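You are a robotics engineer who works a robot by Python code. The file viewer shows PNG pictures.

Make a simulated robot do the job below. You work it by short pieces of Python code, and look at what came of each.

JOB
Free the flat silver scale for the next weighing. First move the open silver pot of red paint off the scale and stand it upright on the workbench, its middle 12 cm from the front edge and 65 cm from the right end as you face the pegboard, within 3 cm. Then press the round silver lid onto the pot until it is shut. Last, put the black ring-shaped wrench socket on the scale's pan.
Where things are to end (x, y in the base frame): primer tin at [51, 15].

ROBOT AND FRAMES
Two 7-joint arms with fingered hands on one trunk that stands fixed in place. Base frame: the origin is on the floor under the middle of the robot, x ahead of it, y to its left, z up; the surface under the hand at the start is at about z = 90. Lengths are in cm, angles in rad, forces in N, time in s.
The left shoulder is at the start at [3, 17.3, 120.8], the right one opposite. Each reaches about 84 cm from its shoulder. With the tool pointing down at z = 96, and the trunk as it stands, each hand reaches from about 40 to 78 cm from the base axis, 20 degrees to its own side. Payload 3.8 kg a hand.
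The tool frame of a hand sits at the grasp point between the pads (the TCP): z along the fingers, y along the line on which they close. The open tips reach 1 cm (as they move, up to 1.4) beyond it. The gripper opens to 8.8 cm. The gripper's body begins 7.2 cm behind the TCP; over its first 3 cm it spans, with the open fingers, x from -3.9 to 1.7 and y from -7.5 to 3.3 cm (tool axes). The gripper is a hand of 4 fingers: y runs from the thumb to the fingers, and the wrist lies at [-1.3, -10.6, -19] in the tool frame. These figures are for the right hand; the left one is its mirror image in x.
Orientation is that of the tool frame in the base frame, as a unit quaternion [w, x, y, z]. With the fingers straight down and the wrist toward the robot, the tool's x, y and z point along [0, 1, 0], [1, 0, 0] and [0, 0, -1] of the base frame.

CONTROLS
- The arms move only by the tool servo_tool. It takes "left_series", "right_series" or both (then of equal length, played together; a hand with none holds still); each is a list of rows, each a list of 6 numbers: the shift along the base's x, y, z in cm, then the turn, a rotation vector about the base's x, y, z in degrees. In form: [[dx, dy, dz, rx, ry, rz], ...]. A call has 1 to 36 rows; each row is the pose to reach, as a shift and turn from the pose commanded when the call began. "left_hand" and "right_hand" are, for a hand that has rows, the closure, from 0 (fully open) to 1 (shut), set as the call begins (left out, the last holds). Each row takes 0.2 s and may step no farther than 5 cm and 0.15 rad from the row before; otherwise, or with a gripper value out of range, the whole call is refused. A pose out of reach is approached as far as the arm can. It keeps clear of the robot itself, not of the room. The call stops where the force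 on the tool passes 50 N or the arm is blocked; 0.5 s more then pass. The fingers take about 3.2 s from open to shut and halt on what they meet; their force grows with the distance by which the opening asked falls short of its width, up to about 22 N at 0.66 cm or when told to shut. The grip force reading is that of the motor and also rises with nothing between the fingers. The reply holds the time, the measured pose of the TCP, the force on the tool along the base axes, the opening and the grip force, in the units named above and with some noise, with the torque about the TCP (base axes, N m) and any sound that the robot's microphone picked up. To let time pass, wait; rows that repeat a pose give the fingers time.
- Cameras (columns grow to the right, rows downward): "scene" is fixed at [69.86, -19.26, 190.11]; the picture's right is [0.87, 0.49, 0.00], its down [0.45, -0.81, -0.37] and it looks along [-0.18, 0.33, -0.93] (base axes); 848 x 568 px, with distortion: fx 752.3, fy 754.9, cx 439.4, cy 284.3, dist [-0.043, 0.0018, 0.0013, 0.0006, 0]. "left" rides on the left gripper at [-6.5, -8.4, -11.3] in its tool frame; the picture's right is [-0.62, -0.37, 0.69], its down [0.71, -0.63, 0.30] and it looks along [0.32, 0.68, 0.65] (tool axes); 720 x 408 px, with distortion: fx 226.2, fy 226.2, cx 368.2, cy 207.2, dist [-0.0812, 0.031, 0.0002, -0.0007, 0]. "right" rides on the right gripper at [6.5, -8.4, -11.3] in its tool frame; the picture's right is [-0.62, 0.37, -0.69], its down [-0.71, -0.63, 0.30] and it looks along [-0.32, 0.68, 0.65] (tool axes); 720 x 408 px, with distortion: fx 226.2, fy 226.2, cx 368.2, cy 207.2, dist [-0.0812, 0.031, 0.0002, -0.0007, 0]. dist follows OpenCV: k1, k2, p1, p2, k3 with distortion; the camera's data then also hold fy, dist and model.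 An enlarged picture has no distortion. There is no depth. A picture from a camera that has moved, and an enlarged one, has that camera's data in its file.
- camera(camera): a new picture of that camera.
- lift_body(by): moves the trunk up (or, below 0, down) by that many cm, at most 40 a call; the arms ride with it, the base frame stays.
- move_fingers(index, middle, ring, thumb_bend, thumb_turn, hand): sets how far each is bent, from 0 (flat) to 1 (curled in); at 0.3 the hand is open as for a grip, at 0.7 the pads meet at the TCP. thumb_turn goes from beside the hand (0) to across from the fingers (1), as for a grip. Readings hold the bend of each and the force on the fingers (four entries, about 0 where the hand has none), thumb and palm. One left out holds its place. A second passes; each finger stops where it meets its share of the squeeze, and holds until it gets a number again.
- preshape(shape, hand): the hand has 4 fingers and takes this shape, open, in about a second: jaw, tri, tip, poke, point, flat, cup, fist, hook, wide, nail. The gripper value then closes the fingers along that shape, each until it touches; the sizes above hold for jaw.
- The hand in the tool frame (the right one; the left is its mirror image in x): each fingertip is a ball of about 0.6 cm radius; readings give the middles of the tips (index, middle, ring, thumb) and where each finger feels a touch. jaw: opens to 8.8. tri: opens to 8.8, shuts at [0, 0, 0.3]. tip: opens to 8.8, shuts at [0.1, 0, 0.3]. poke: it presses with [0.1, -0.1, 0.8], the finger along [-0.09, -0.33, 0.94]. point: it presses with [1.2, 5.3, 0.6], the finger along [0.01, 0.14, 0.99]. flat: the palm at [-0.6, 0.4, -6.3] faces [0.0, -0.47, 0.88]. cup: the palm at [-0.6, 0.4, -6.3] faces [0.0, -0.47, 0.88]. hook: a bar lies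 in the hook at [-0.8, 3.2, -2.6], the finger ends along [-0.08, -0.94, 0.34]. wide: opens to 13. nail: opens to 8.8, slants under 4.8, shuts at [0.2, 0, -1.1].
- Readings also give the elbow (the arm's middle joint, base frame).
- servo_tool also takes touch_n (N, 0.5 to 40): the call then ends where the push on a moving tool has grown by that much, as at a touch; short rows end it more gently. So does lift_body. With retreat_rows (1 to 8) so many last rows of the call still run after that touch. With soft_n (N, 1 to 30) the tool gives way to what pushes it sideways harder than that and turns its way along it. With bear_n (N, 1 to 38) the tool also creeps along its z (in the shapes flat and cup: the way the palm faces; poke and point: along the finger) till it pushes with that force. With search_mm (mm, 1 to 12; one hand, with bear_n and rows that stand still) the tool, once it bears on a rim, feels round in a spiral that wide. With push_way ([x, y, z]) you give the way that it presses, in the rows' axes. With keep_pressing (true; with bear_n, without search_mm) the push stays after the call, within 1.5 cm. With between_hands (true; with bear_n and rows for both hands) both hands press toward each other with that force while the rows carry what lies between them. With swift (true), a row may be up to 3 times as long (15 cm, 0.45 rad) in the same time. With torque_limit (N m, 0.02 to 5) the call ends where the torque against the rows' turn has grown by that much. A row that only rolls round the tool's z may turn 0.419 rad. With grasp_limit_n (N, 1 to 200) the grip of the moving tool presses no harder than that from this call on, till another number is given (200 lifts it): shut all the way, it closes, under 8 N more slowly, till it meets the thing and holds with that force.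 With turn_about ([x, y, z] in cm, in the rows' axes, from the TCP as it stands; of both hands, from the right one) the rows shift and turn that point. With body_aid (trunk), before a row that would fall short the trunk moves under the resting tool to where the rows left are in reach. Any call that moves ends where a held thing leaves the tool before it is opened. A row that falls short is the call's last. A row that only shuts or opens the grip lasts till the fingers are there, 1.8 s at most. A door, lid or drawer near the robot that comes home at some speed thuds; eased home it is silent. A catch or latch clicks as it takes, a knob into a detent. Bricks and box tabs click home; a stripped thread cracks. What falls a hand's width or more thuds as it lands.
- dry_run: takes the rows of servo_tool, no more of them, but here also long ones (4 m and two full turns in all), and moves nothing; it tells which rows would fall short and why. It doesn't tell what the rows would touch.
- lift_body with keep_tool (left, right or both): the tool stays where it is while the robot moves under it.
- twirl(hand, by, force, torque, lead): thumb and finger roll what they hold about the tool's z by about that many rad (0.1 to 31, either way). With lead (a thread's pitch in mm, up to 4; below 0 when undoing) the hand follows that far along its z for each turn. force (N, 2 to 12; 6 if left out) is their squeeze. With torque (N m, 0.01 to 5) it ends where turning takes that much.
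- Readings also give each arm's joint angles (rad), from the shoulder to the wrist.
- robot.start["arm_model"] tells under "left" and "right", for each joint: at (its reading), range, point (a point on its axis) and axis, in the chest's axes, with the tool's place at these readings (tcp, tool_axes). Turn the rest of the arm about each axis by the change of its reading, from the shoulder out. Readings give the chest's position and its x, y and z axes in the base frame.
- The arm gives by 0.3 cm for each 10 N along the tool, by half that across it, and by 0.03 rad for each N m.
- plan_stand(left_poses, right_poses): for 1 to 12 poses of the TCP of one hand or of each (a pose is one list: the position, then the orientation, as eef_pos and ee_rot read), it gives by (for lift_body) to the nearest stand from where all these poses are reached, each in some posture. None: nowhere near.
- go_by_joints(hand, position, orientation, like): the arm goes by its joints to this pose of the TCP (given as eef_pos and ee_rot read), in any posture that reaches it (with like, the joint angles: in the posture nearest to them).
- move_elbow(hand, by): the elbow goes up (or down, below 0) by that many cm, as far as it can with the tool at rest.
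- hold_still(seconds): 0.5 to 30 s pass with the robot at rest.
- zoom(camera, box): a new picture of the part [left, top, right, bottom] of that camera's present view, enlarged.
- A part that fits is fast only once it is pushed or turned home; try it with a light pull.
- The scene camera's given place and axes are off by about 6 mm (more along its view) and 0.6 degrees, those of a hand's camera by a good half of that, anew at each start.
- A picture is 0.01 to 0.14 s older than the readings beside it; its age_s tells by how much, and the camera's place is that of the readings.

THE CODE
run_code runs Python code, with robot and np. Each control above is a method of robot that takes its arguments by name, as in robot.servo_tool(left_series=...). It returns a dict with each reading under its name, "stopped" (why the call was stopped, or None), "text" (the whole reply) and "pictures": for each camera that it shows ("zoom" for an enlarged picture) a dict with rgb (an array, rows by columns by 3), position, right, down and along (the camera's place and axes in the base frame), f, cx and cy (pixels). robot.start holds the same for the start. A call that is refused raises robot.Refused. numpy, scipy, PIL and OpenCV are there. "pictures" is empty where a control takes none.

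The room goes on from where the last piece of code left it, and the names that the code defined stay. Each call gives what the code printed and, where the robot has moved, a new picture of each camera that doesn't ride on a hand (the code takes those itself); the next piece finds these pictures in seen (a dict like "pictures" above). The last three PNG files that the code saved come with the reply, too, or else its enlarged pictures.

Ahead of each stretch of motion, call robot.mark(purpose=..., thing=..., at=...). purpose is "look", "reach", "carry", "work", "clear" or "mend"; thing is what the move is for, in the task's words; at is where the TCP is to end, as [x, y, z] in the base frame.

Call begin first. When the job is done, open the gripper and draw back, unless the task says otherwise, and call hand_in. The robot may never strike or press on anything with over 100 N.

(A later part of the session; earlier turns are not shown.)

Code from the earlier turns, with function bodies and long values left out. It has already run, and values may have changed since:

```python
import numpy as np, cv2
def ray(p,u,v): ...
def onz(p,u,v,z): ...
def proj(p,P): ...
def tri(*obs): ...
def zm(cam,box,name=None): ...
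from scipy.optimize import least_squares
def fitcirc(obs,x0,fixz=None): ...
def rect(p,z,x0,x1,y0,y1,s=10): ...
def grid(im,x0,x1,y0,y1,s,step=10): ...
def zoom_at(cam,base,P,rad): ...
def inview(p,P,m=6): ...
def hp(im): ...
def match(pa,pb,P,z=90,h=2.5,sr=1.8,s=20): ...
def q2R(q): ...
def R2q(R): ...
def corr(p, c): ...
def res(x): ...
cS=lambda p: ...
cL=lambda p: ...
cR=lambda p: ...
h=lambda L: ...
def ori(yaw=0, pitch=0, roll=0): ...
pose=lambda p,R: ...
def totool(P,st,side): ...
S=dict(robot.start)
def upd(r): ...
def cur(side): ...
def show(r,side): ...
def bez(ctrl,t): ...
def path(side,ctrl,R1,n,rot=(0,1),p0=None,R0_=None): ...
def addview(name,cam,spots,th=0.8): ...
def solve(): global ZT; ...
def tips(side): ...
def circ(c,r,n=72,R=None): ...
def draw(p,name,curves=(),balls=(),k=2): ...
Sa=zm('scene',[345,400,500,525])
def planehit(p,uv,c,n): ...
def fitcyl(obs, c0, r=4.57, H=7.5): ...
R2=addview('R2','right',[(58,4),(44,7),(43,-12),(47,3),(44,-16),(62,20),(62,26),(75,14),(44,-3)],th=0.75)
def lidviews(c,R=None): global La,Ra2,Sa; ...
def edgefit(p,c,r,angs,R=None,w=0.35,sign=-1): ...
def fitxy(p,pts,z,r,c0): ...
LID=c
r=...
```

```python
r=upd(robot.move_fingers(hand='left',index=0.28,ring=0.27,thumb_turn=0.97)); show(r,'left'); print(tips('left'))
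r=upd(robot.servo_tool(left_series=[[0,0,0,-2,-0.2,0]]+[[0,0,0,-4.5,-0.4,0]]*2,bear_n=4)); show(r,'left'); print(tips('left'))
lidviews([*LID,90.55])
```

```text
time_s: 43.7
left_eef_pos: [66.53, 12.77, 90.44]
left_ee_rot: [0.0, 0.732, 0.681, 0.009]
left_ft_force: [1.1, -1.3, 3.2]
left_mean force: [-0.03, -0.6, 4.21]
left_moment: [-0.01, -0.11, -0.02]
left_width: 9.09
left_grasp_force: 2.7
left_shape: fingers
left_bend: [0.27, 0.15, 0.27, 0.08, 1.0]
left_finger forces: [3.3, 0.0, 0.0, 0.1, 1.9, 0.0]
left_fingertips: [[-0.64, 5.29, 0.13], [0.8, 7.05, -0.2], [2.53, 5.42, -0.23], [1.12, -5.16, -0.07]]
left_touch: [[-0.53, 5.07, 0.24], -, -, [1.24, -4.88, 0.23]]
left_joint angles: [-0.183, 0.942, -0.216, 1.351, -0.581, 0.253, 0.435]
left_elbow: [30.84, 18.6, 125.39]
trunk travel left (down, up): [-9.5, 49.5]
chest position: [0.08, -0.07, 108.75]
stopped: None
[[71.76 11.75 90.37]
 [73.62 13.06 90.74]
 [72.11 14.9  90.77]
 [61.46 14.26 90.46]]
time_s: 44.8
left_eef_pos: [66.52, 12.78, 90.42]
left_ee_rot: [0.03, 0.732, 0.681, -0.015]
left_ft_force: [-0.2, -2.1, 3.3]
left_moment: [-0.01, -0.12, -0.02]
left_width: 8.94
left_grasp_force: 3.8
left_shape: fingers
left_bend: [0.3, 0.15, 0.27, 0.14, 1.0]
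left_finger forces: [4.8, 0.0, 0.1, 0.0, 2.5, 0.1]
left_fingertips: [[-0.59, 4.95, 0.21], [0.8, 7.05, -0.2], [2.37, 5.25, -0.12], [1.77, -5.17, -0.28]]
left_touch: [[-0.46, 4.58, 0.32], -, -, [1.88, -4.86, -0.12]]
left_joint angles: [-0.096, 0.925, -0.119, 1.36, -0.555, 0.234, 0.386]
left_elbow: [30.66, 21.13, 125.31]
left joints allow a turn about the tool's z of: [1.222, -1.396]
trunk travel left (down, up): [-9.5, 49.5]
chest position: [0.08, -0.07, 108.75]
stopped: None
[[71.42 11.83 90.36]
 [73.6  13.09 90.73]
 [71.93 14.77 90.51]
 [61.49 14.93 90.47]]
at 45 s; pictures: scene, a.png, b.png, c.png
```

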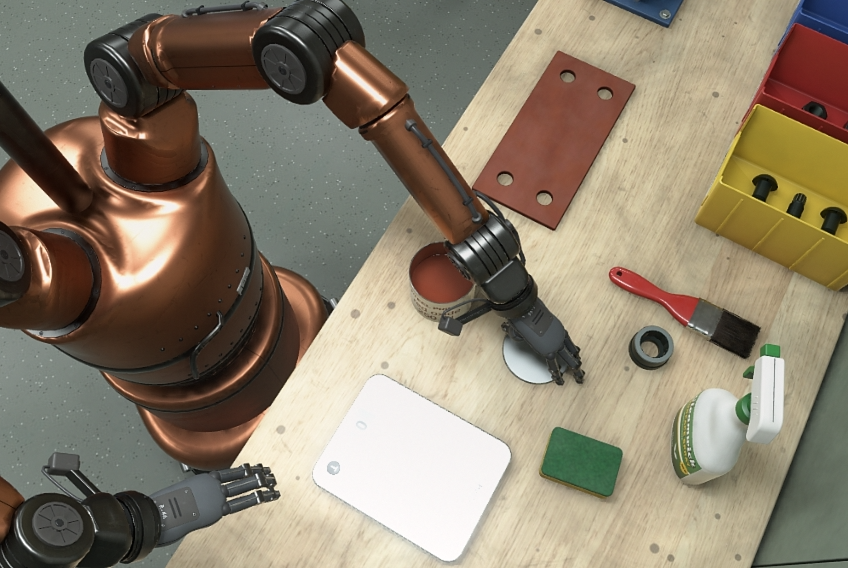

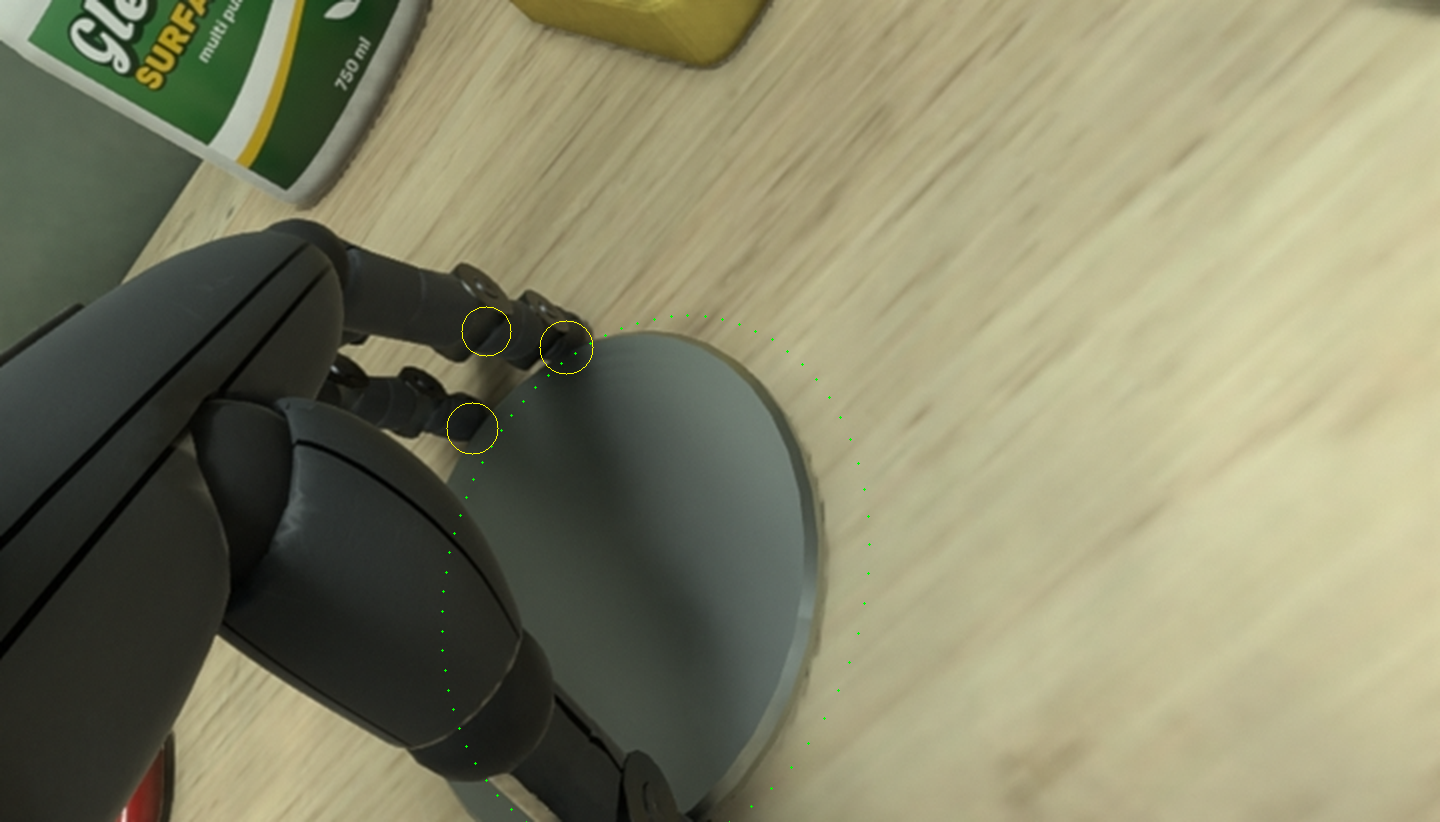

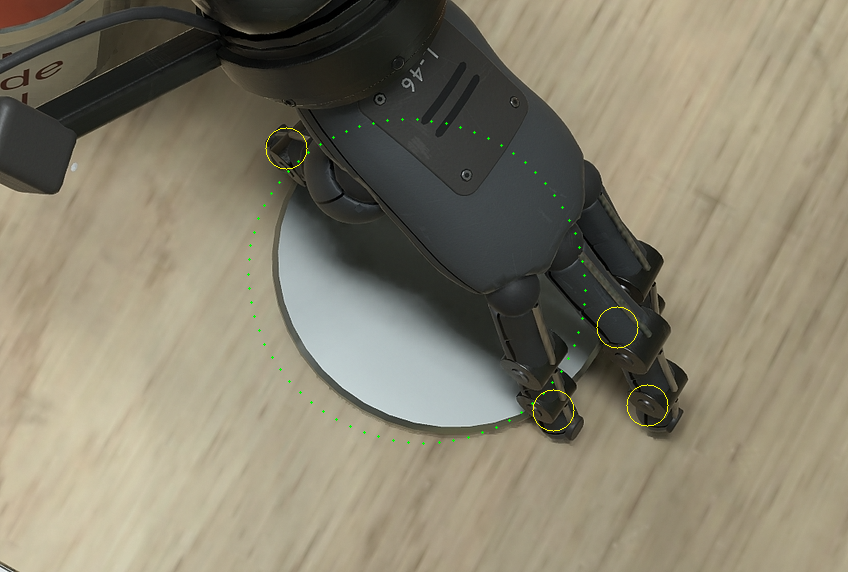

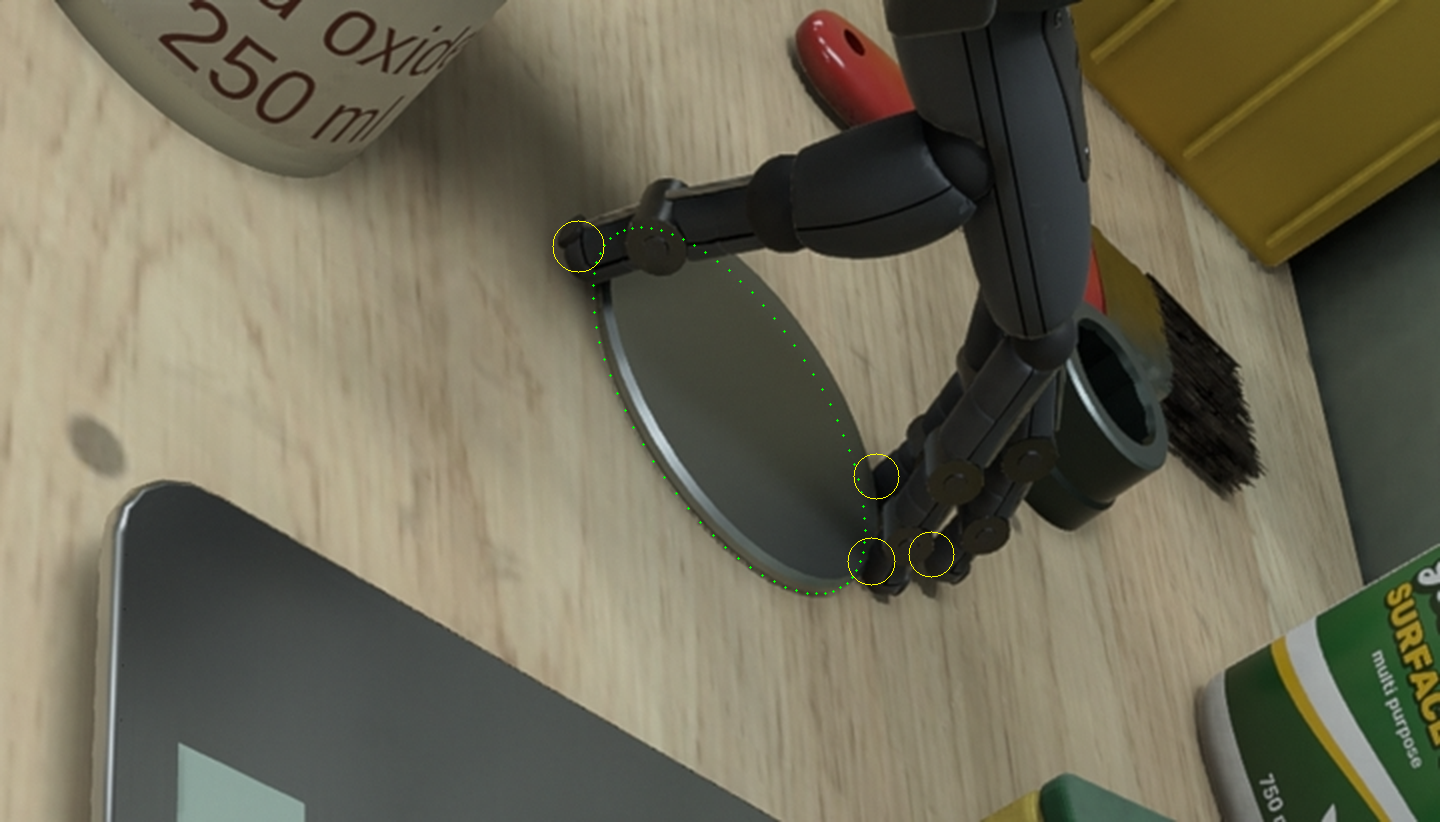

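```python
r=upd(robot.move_fingers(hand='left',index=0.39,ring=0.38)); show(r,'left'); print(tips('left'))
LID=np.array([66.6,14.0]); lidviews([*LID,90.55])
```

```text
time_s: 45.8
left_eef_pos: [66.59, 12.91, 90.57]
left_ee_rot: [0.032, 0.733, 0.68, -0.012]
left_ft_force: [2.3, -0.1, 3.2]
left_mean force: [0.48, -0.29, 3.6]
left_moment: [0.03, -0.19, 0.0]
left_width: 9.25
left_grasp_force: 5.7
left_shape: fingers
left_bend: [0.29, 0.15, 0.32, 0.08, 1.0]
left_finger forces: [0.8, 0.0, 7.1, 0.0, 3.8, 0.0]
left_fingertips: [[-0.25, 5.05, 0.17], [0.8, 7.05, -0.2], [2.24, 4.99, -0.01], [2.03, -5.47, -0.57]]
left_touch: [[-0.35, 5.0, 0.71], -, [2.41, 4.74, 0.16], [2.01, -5.01, -0.32]]
left_joint angles: [-0.099, 0.923, -0.124, 1.363, -0.559, 0.225, 0.387]
left_elbow: [30.97, 21.0, 125.45]
trunk travel left (down, up): [-9.5, 49.5]
chest position: [0.08, -0.05, 108.75]
stopped: None
[[71.61 12.28 90.57]
 [73.67 13.2  90.94]
 [71.73 14.77 90.6 ]
 [61.28 15.37 90.85]]
at 46 s; pictures: scene, a.png, b.png, c.png
```

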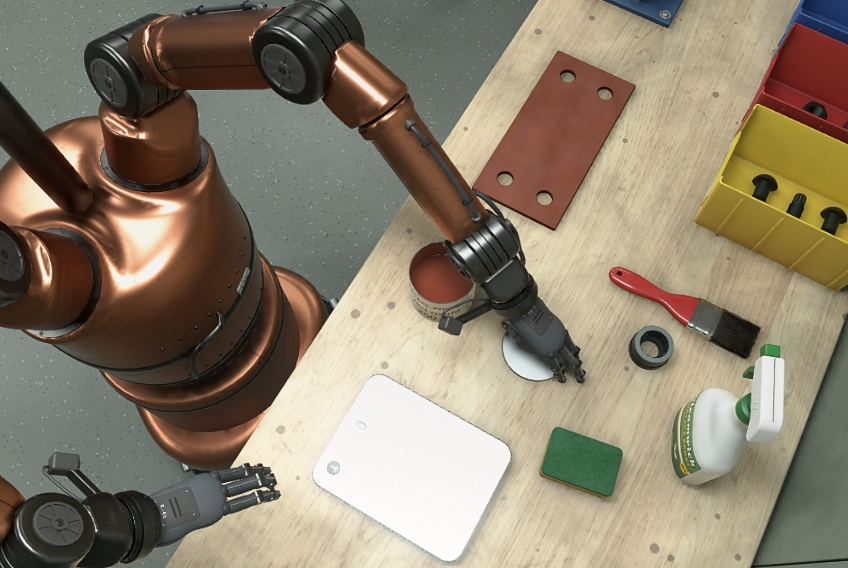

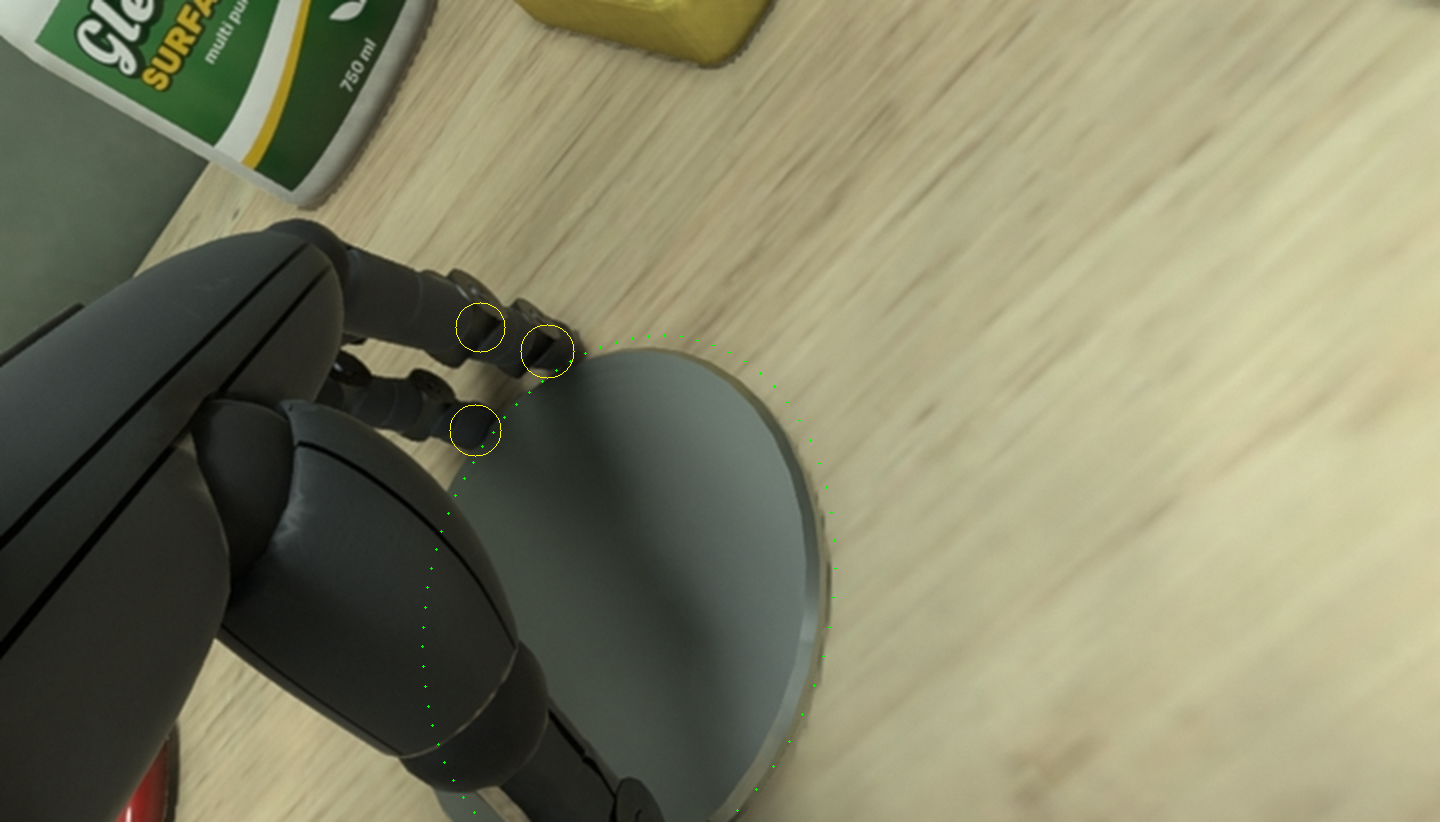

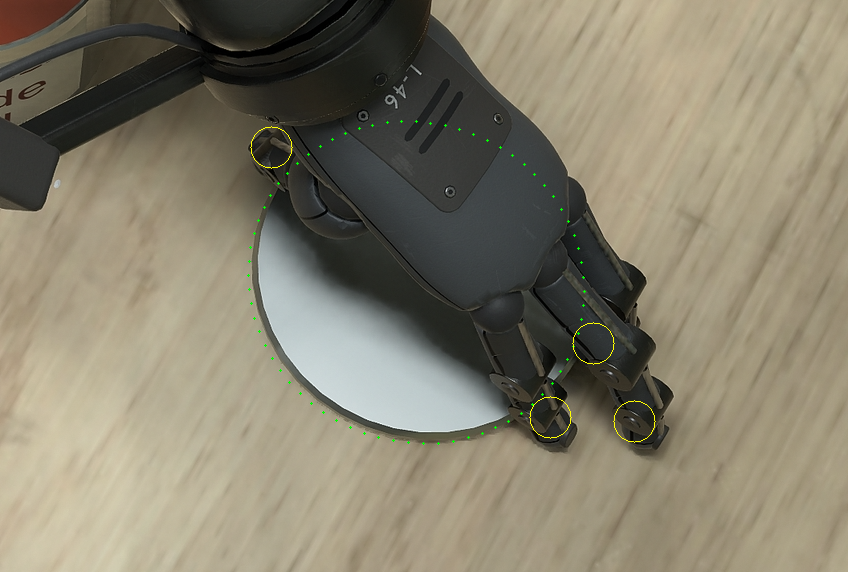

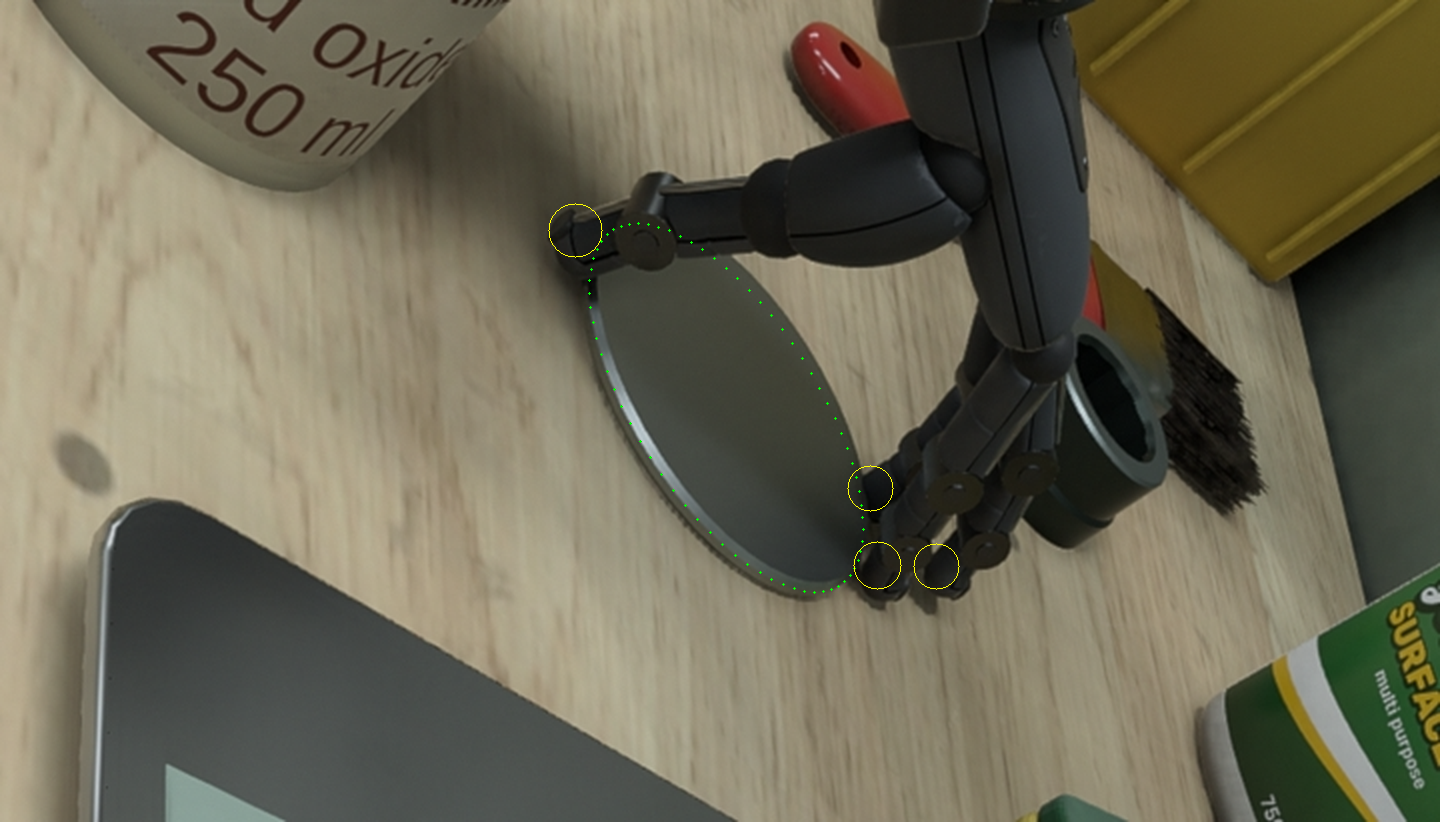

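```python
def touches(side):
    p,R=cur(side); return [None if (t is None or isinstance(t,str) or len(t)!=3) else (p+R.apply(np.array(t,float))).round(2) for t in S.get(side+'_touch',[])]
r=upd(robot.move_fingers(hand='left',index=0.45,thumb_bend=0.36)); show(r,'left'); print(tips('left')); print(touches('left'))
lidviews([*LID,90.55])
```

```text
time_s: 46.7
left_eef_pos: [66.61, 12.9, 90.6]
left_ee_rot: [0.03, 0.732, 0.68, -0.012]
left_ft_force: [1.6, 0.1, 3.9]
left_mean force: [1.44, 0.03, 3.65]
left_moment: [0.12, -0.2, -0.07]
left_width: 9.53
left_grasp_force: 3.7
left_shape: fingers
left_bend: [0.29, 0.15, 0.33, 0.15, 1.0]
left_finger forces: [0.1, 0.1, 5.9, 0.0, 1.9, 0.0]
left_fingertips: [[-0.66, 5.13, 0.18], [0.8, 7.05, -0.2], [2.3, 4.63, -0.01], [1.95, -5.63, -0.54]]
left_touch: [-, -, [2.4, 4.76, 0.3], [2.07, -5.1, -0.21]]
left_joint angles: [-0.099, 0.923, -0.124, 1.363, -0.559, 0.225, 0.387]
left_elbow: [30.97, 21.0, 125.45]
trunk travel left (down, up): [-9.5, 49.5]
chest position: [0.08, -0.05, 108.75]
stopped: None
[[71.68 11.86 90.6 ]
 [73.69 13.2  90.95]
 [71.4  14.85 90.6 ]
 [61.13 15.28 90.87]]
[None, None, array([71.54, 14.93, 90.29]), array([61.67, 15.34, 90.55])]
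at 47 s; pictures: scene, a.png, b.png, c.png
```

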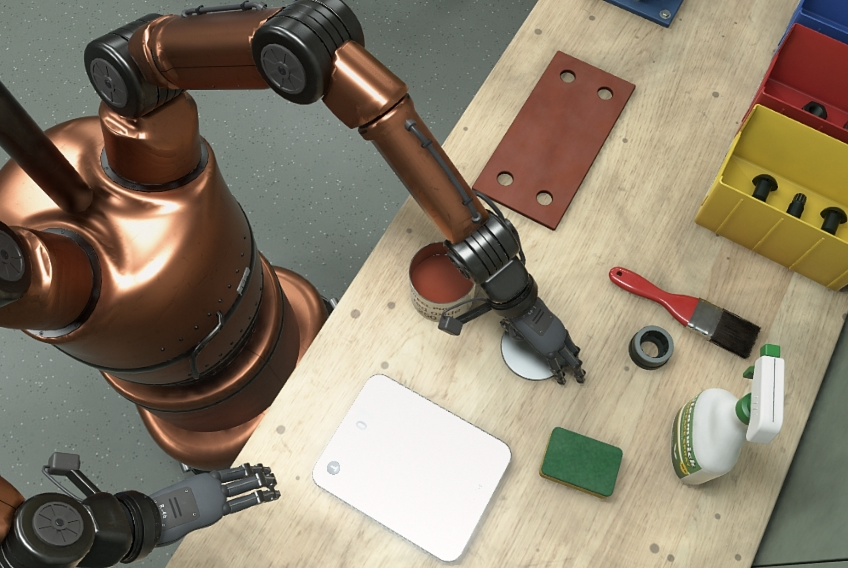

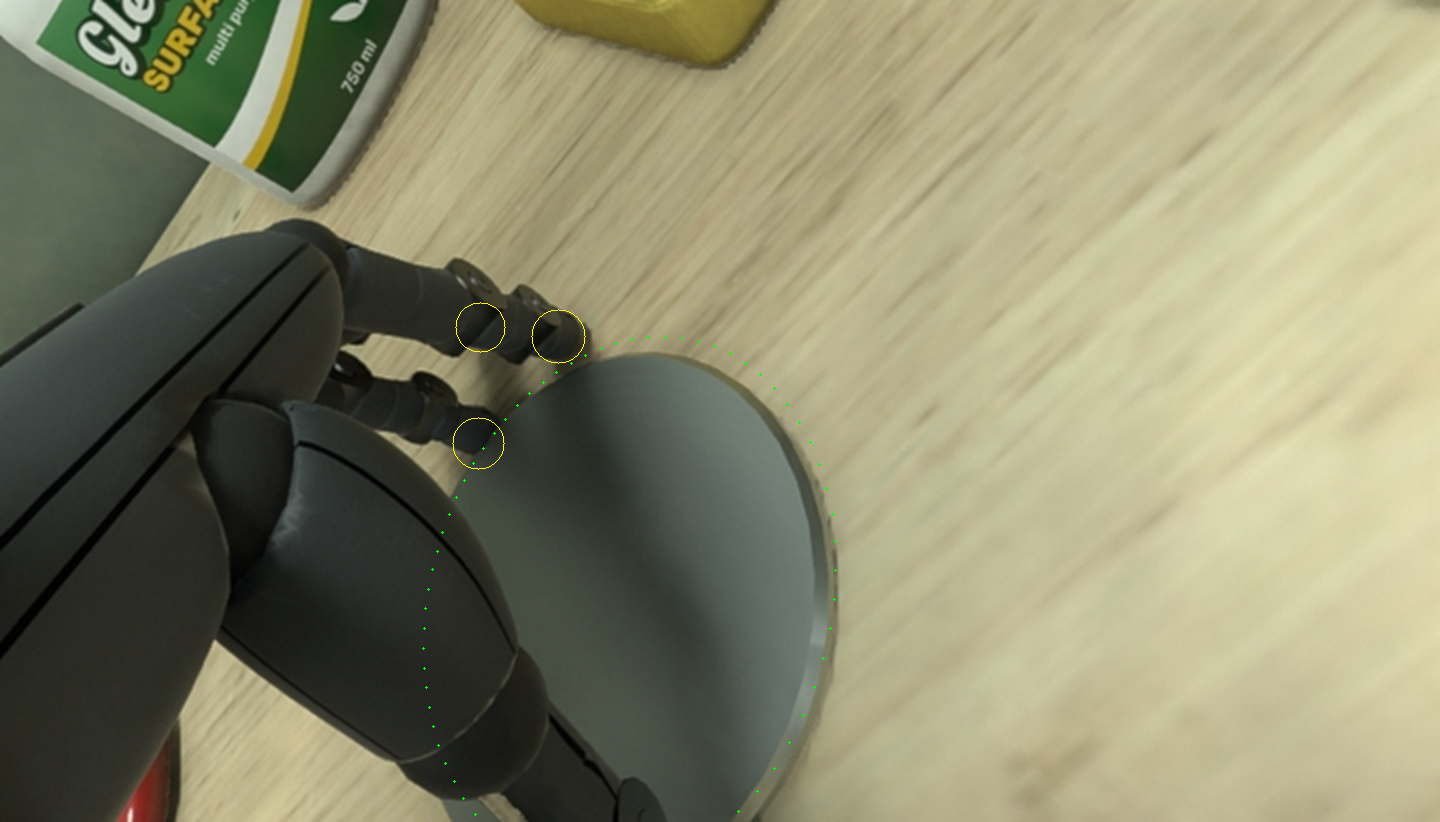

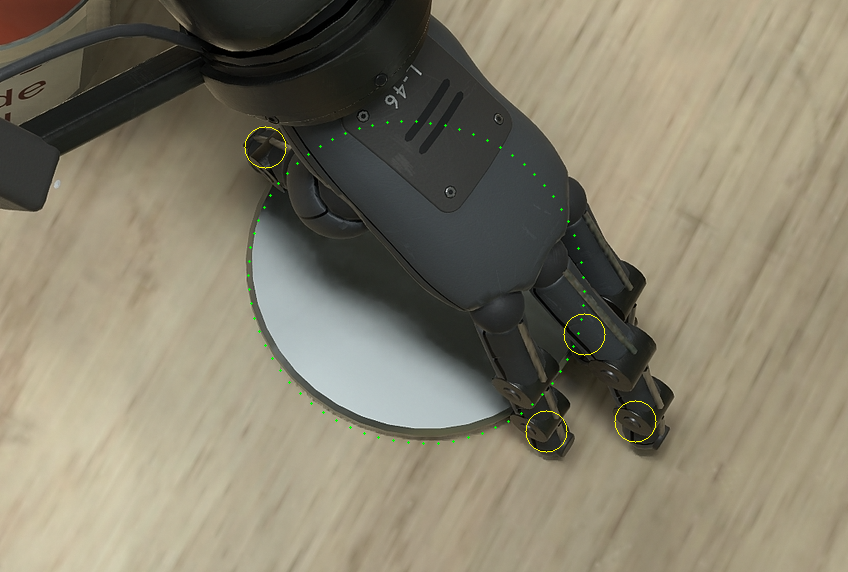

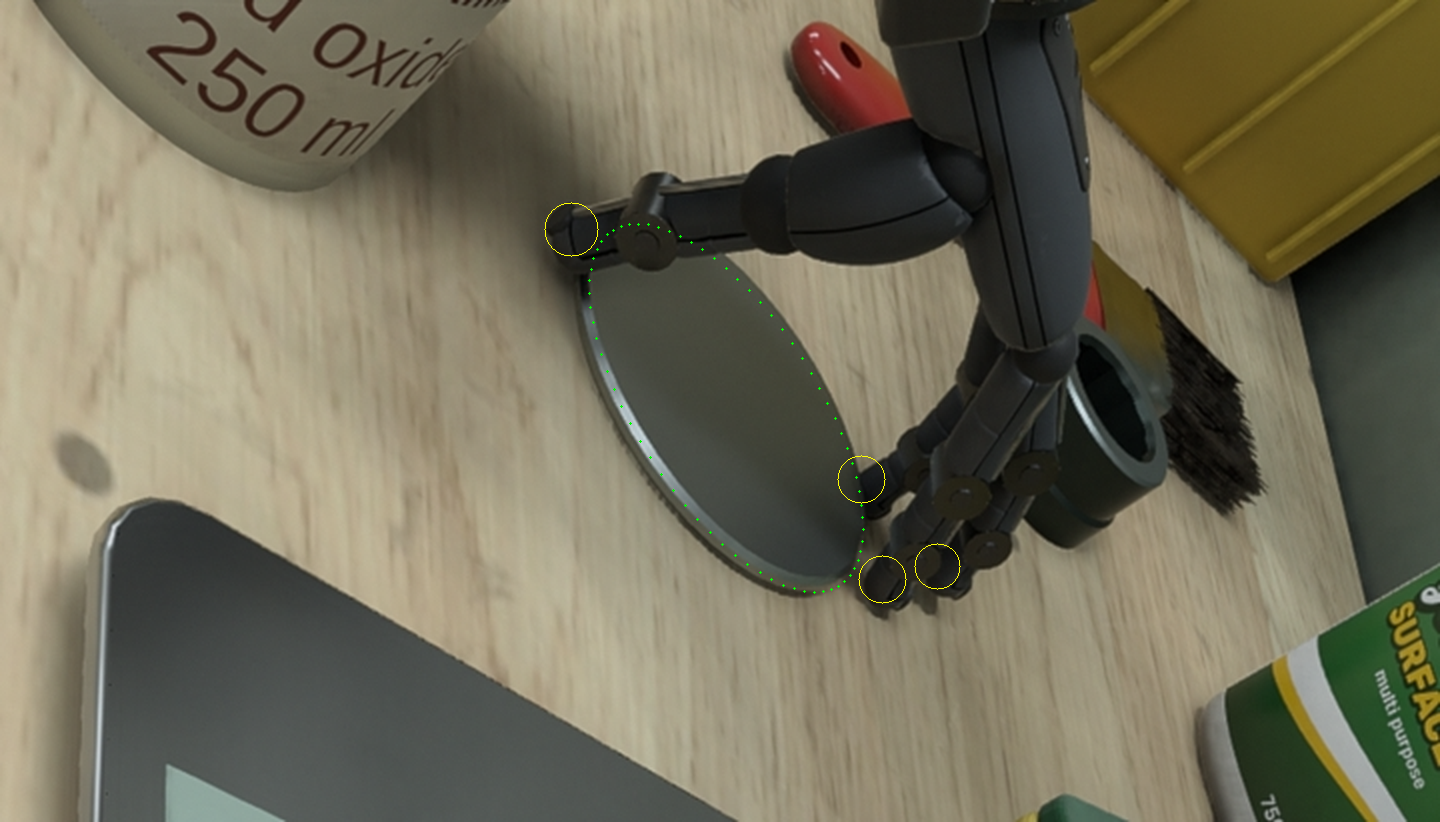

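```python
def fitdisc(obs,c0,r=4.7):
    def res(x):
        n=np.array([x[3],x[4],1.]); n/=np.linalg.norm(n); out=[]
        for p,pts in obs: out+=[np.linalg.norm(planehit(p,uv,x[:3],n)-x[:3])-r for uv in pts]
        return np.array(out)
    s=least_squares(res,np.r_[c0,0,0],loss='soft_l1',f_scale=0.03); return s.x,np.round(np.median(abs(s.fun)),3)
ptsS=edgefit(cS(Sa),[66.45,14.3,90.58],4.7,np.arange(200,335,5)); print(fitxy(cS(Sa),ptsS,90.58,4.7,[67,13]))
Rz_=zoom_at('right',R2,np.array([66.3,14,90.7]),4.6); draw(cR(Rz_),'a',[circ([66.45,14.3,90.5],4.7)])
Lz_=zm('left',[330,200,500,380]); draw(cL(Lz_),'b')
```

```text
(array([66.48, 14.42]), np.float64(0.007))
at 47 s; pictures: a.png, b.png
```

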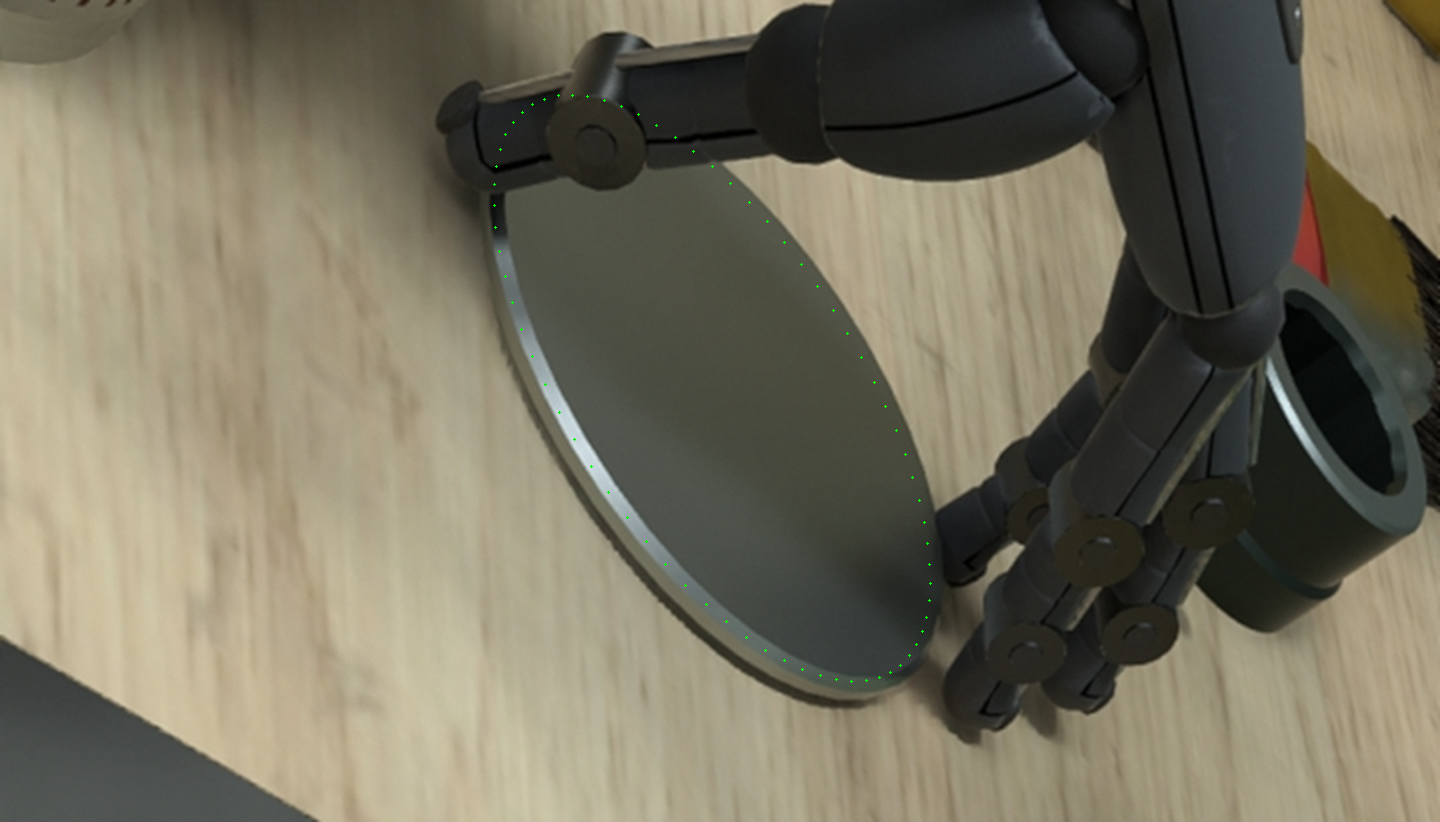

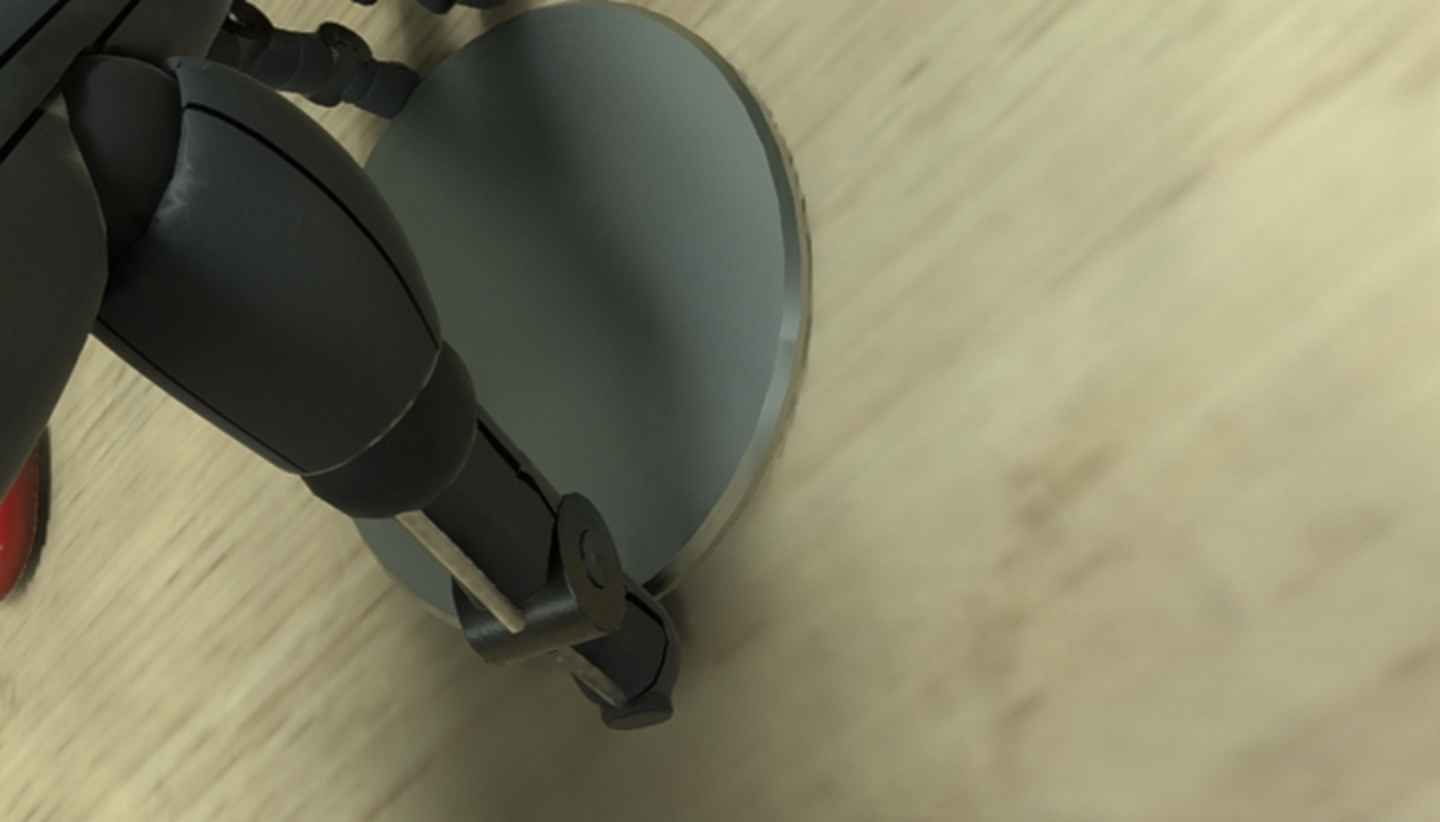

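```python
LID=np.array([66.48,14.42]); Rl_=ori(-4,0.8,8)
GL=np.array([66.42,14.4,90.55])
robot.mark(purpose='mend',thing='round silver lid',at=GL.tolist())
p,R=cur('left'); p=p-[0.03,0,0.15]
rows=path('left',[p+[0,0.1,0.7],GL+[0,-0.1,0.6],GL],Rl_,6,p0=p)
r=upd(robot.servo_tool(left_series=rows,left_hand=0.19)); show(r,'left'); print(tips('left')); print(touches('left'))
lidviews([*LID,90.58])
pts=edgefit(cS(Sa),[*LID,90.58],4.7,np.arange(225,320,5),w=0.5); print(fitxy(cS(Sa),pts,90.58,4.7,LID))
```

```text
time_s: 48.3
left_eef_pos: [66.29, 14.47, 90.31]
left_ee_rot: [-0.041, 0.729, 0.681, 0.051]
left_ft_force: [-0.2, -0.9, 1.0]
left_moment: [-0.02, 0.0, 0.0]
left_width: 10.72
left_grasp_force: 0.1
left_shape: wide
left_bend: [0.25, 0.24, 0.23, 0.0, 1.0]
left_finger forces: [0.0, 0.1, 0.0, 0.1, 0.1, 0.0]
left_fingertips: [[-0.48, 5.81, -0.32], [0.85, 5.93, -0.14], [2.39, 5.83, -0.44], [-0.02, -5.77, -0.4]]
left_joint angles: [-0.283, 0.962, -0.365, 1.37, -0.62, 0.246, 0.489]
left_elbow: [30.36, 16.62, 126.04]
left joints allow a turn about the tool's z of: [1.222, -1.396]
trunk travel left (down, up): [-9.5, 49.5]
chest position: [0.1, -0.05, 108.75]
stopped: None
[[72.05 13.56 90.62]
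 [72.26 14.89 90.62]
 [72.26 16.38 91.11]
 [60.53 14.79 90.65]]
[None, None, array([71.2 , 16.56, 90.37]), array([61.34, 16.84, 90.74])]
(array([66.28, 14.52]), np.float64(0.003))
at 48 s; pictures: scene, a.png, b.png, c.png
```

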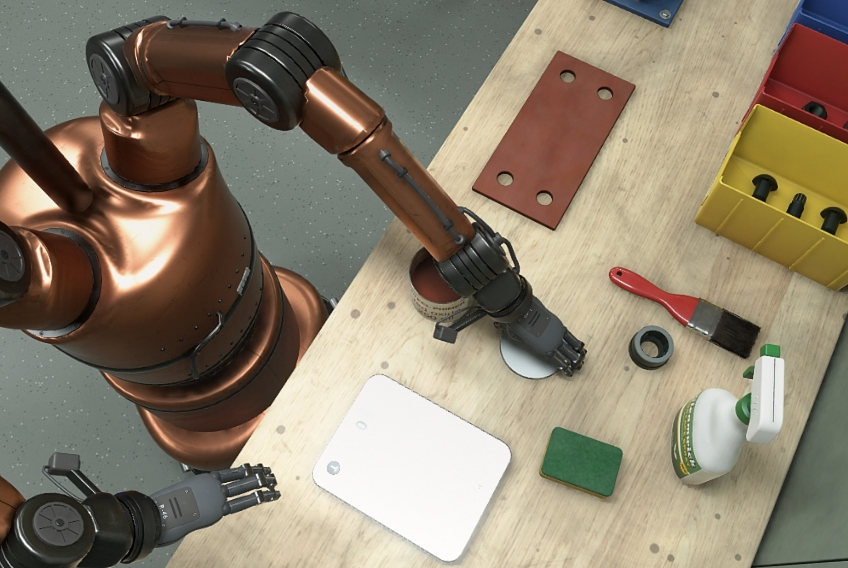

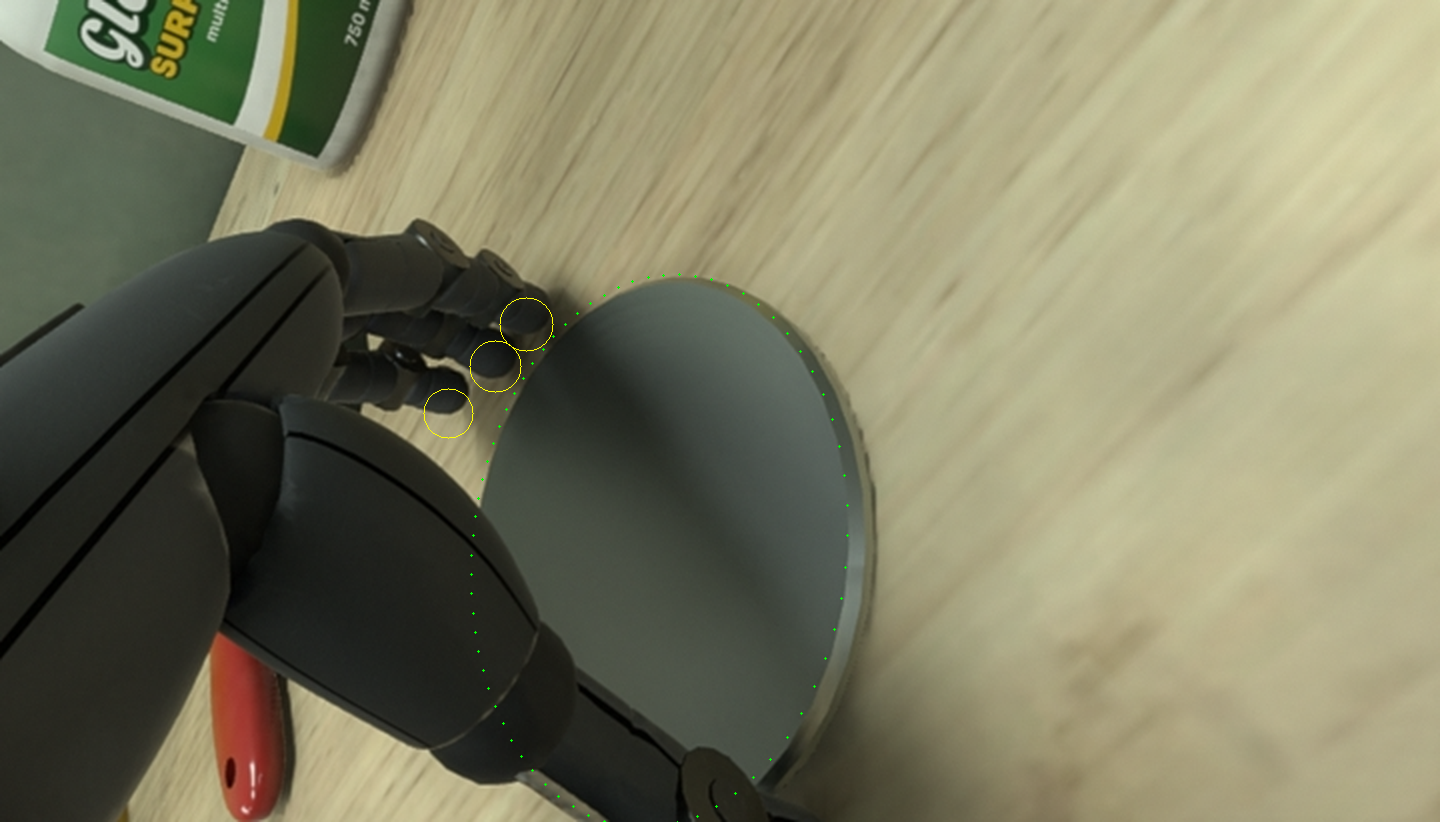

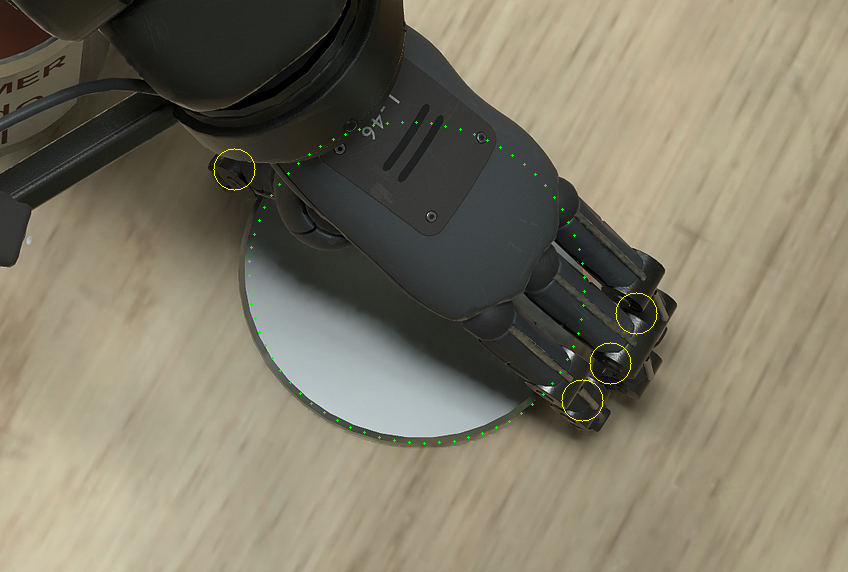

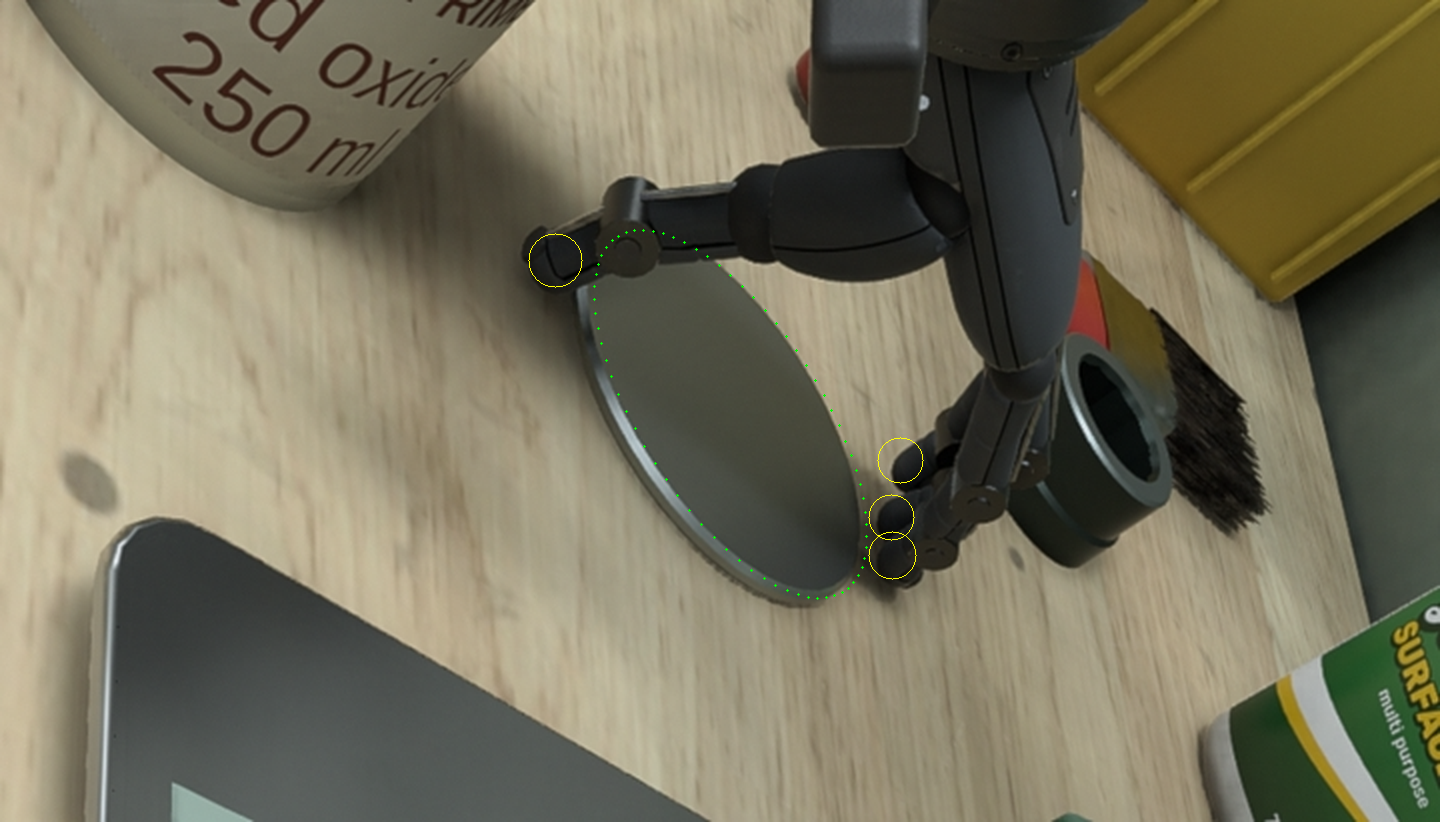

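```python
def upd(r):
    for k in ('left_touch','right_touch'): S.pop(k,None)
    S.update({k:v for k,v in r.items() if k!='pictures'}); return r
r=upd(robot.servo_tool(left_series=[[0,0,0.08,0,0,0]]+[[0,0,0.14,0,0,0]]*7,left_hand=0.31)); show(r,'left'); print(tips('left')); print(touches('left'))
LID=np.array([66.28,14.52]); lidviews([*LID,90.58])
```

```text
time_s: 51.2
left_eef_pos: [66.21, 14.25, 90.78]
left_ee_rot: [-0.043, 0.727, 0.683, 0.054]
left_ft_force: [1.1, -0.7, 3.7]
left_mean force: [0.41, -0.24, 4.13]
left_moment: [-0.02, -0.1, -0.04]
left_width: 9.04
left_grasp_force: 4.5
left_shape: wide
left_bend: [0.29, 0.29, 0.34, 0.35, 0.97]
left_finger forces: [2.7, 2.7, 0.1, 0.0, 3.8, 0.0]
left_fingertips: [[-0.49, 5.12, 0.09], [0.94, 5.26, 0.22], [2.25, 4.62, -0.03], [0.0, -5.27, -0.04]]
left_touch: [[-0.43, 4.71, 0.27], [0.73, 5.05, 0.73], -, [0.03, -4.81, 0.17]]
left_joint angles: [-0.3, 0.96, -0.38, 1.368, -0.62, 0.255, 0.503]
left_elbow: [30.55, 16.09, 126.36]
left joints allow a turn about the tool's z of: [1.222, -1.396]
trunk travel left (down, up): [-9.5, 49.5]
chest position: [0.06, -0.06, 108.75]
stopped: None
[[71.29 13.45 90.68]
 [71.52 14.88 90.75]
 [70.96 16.18 91.17]
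 [60.95 14.58 90.76]]
[array([70.89, 13.56, 90.51]), array([71.31, 14.75, 90.21]), None, array([61.42, 14.61, 90.56])]
at 51 s; pictures: scene, a.png, b.png, c.png
```

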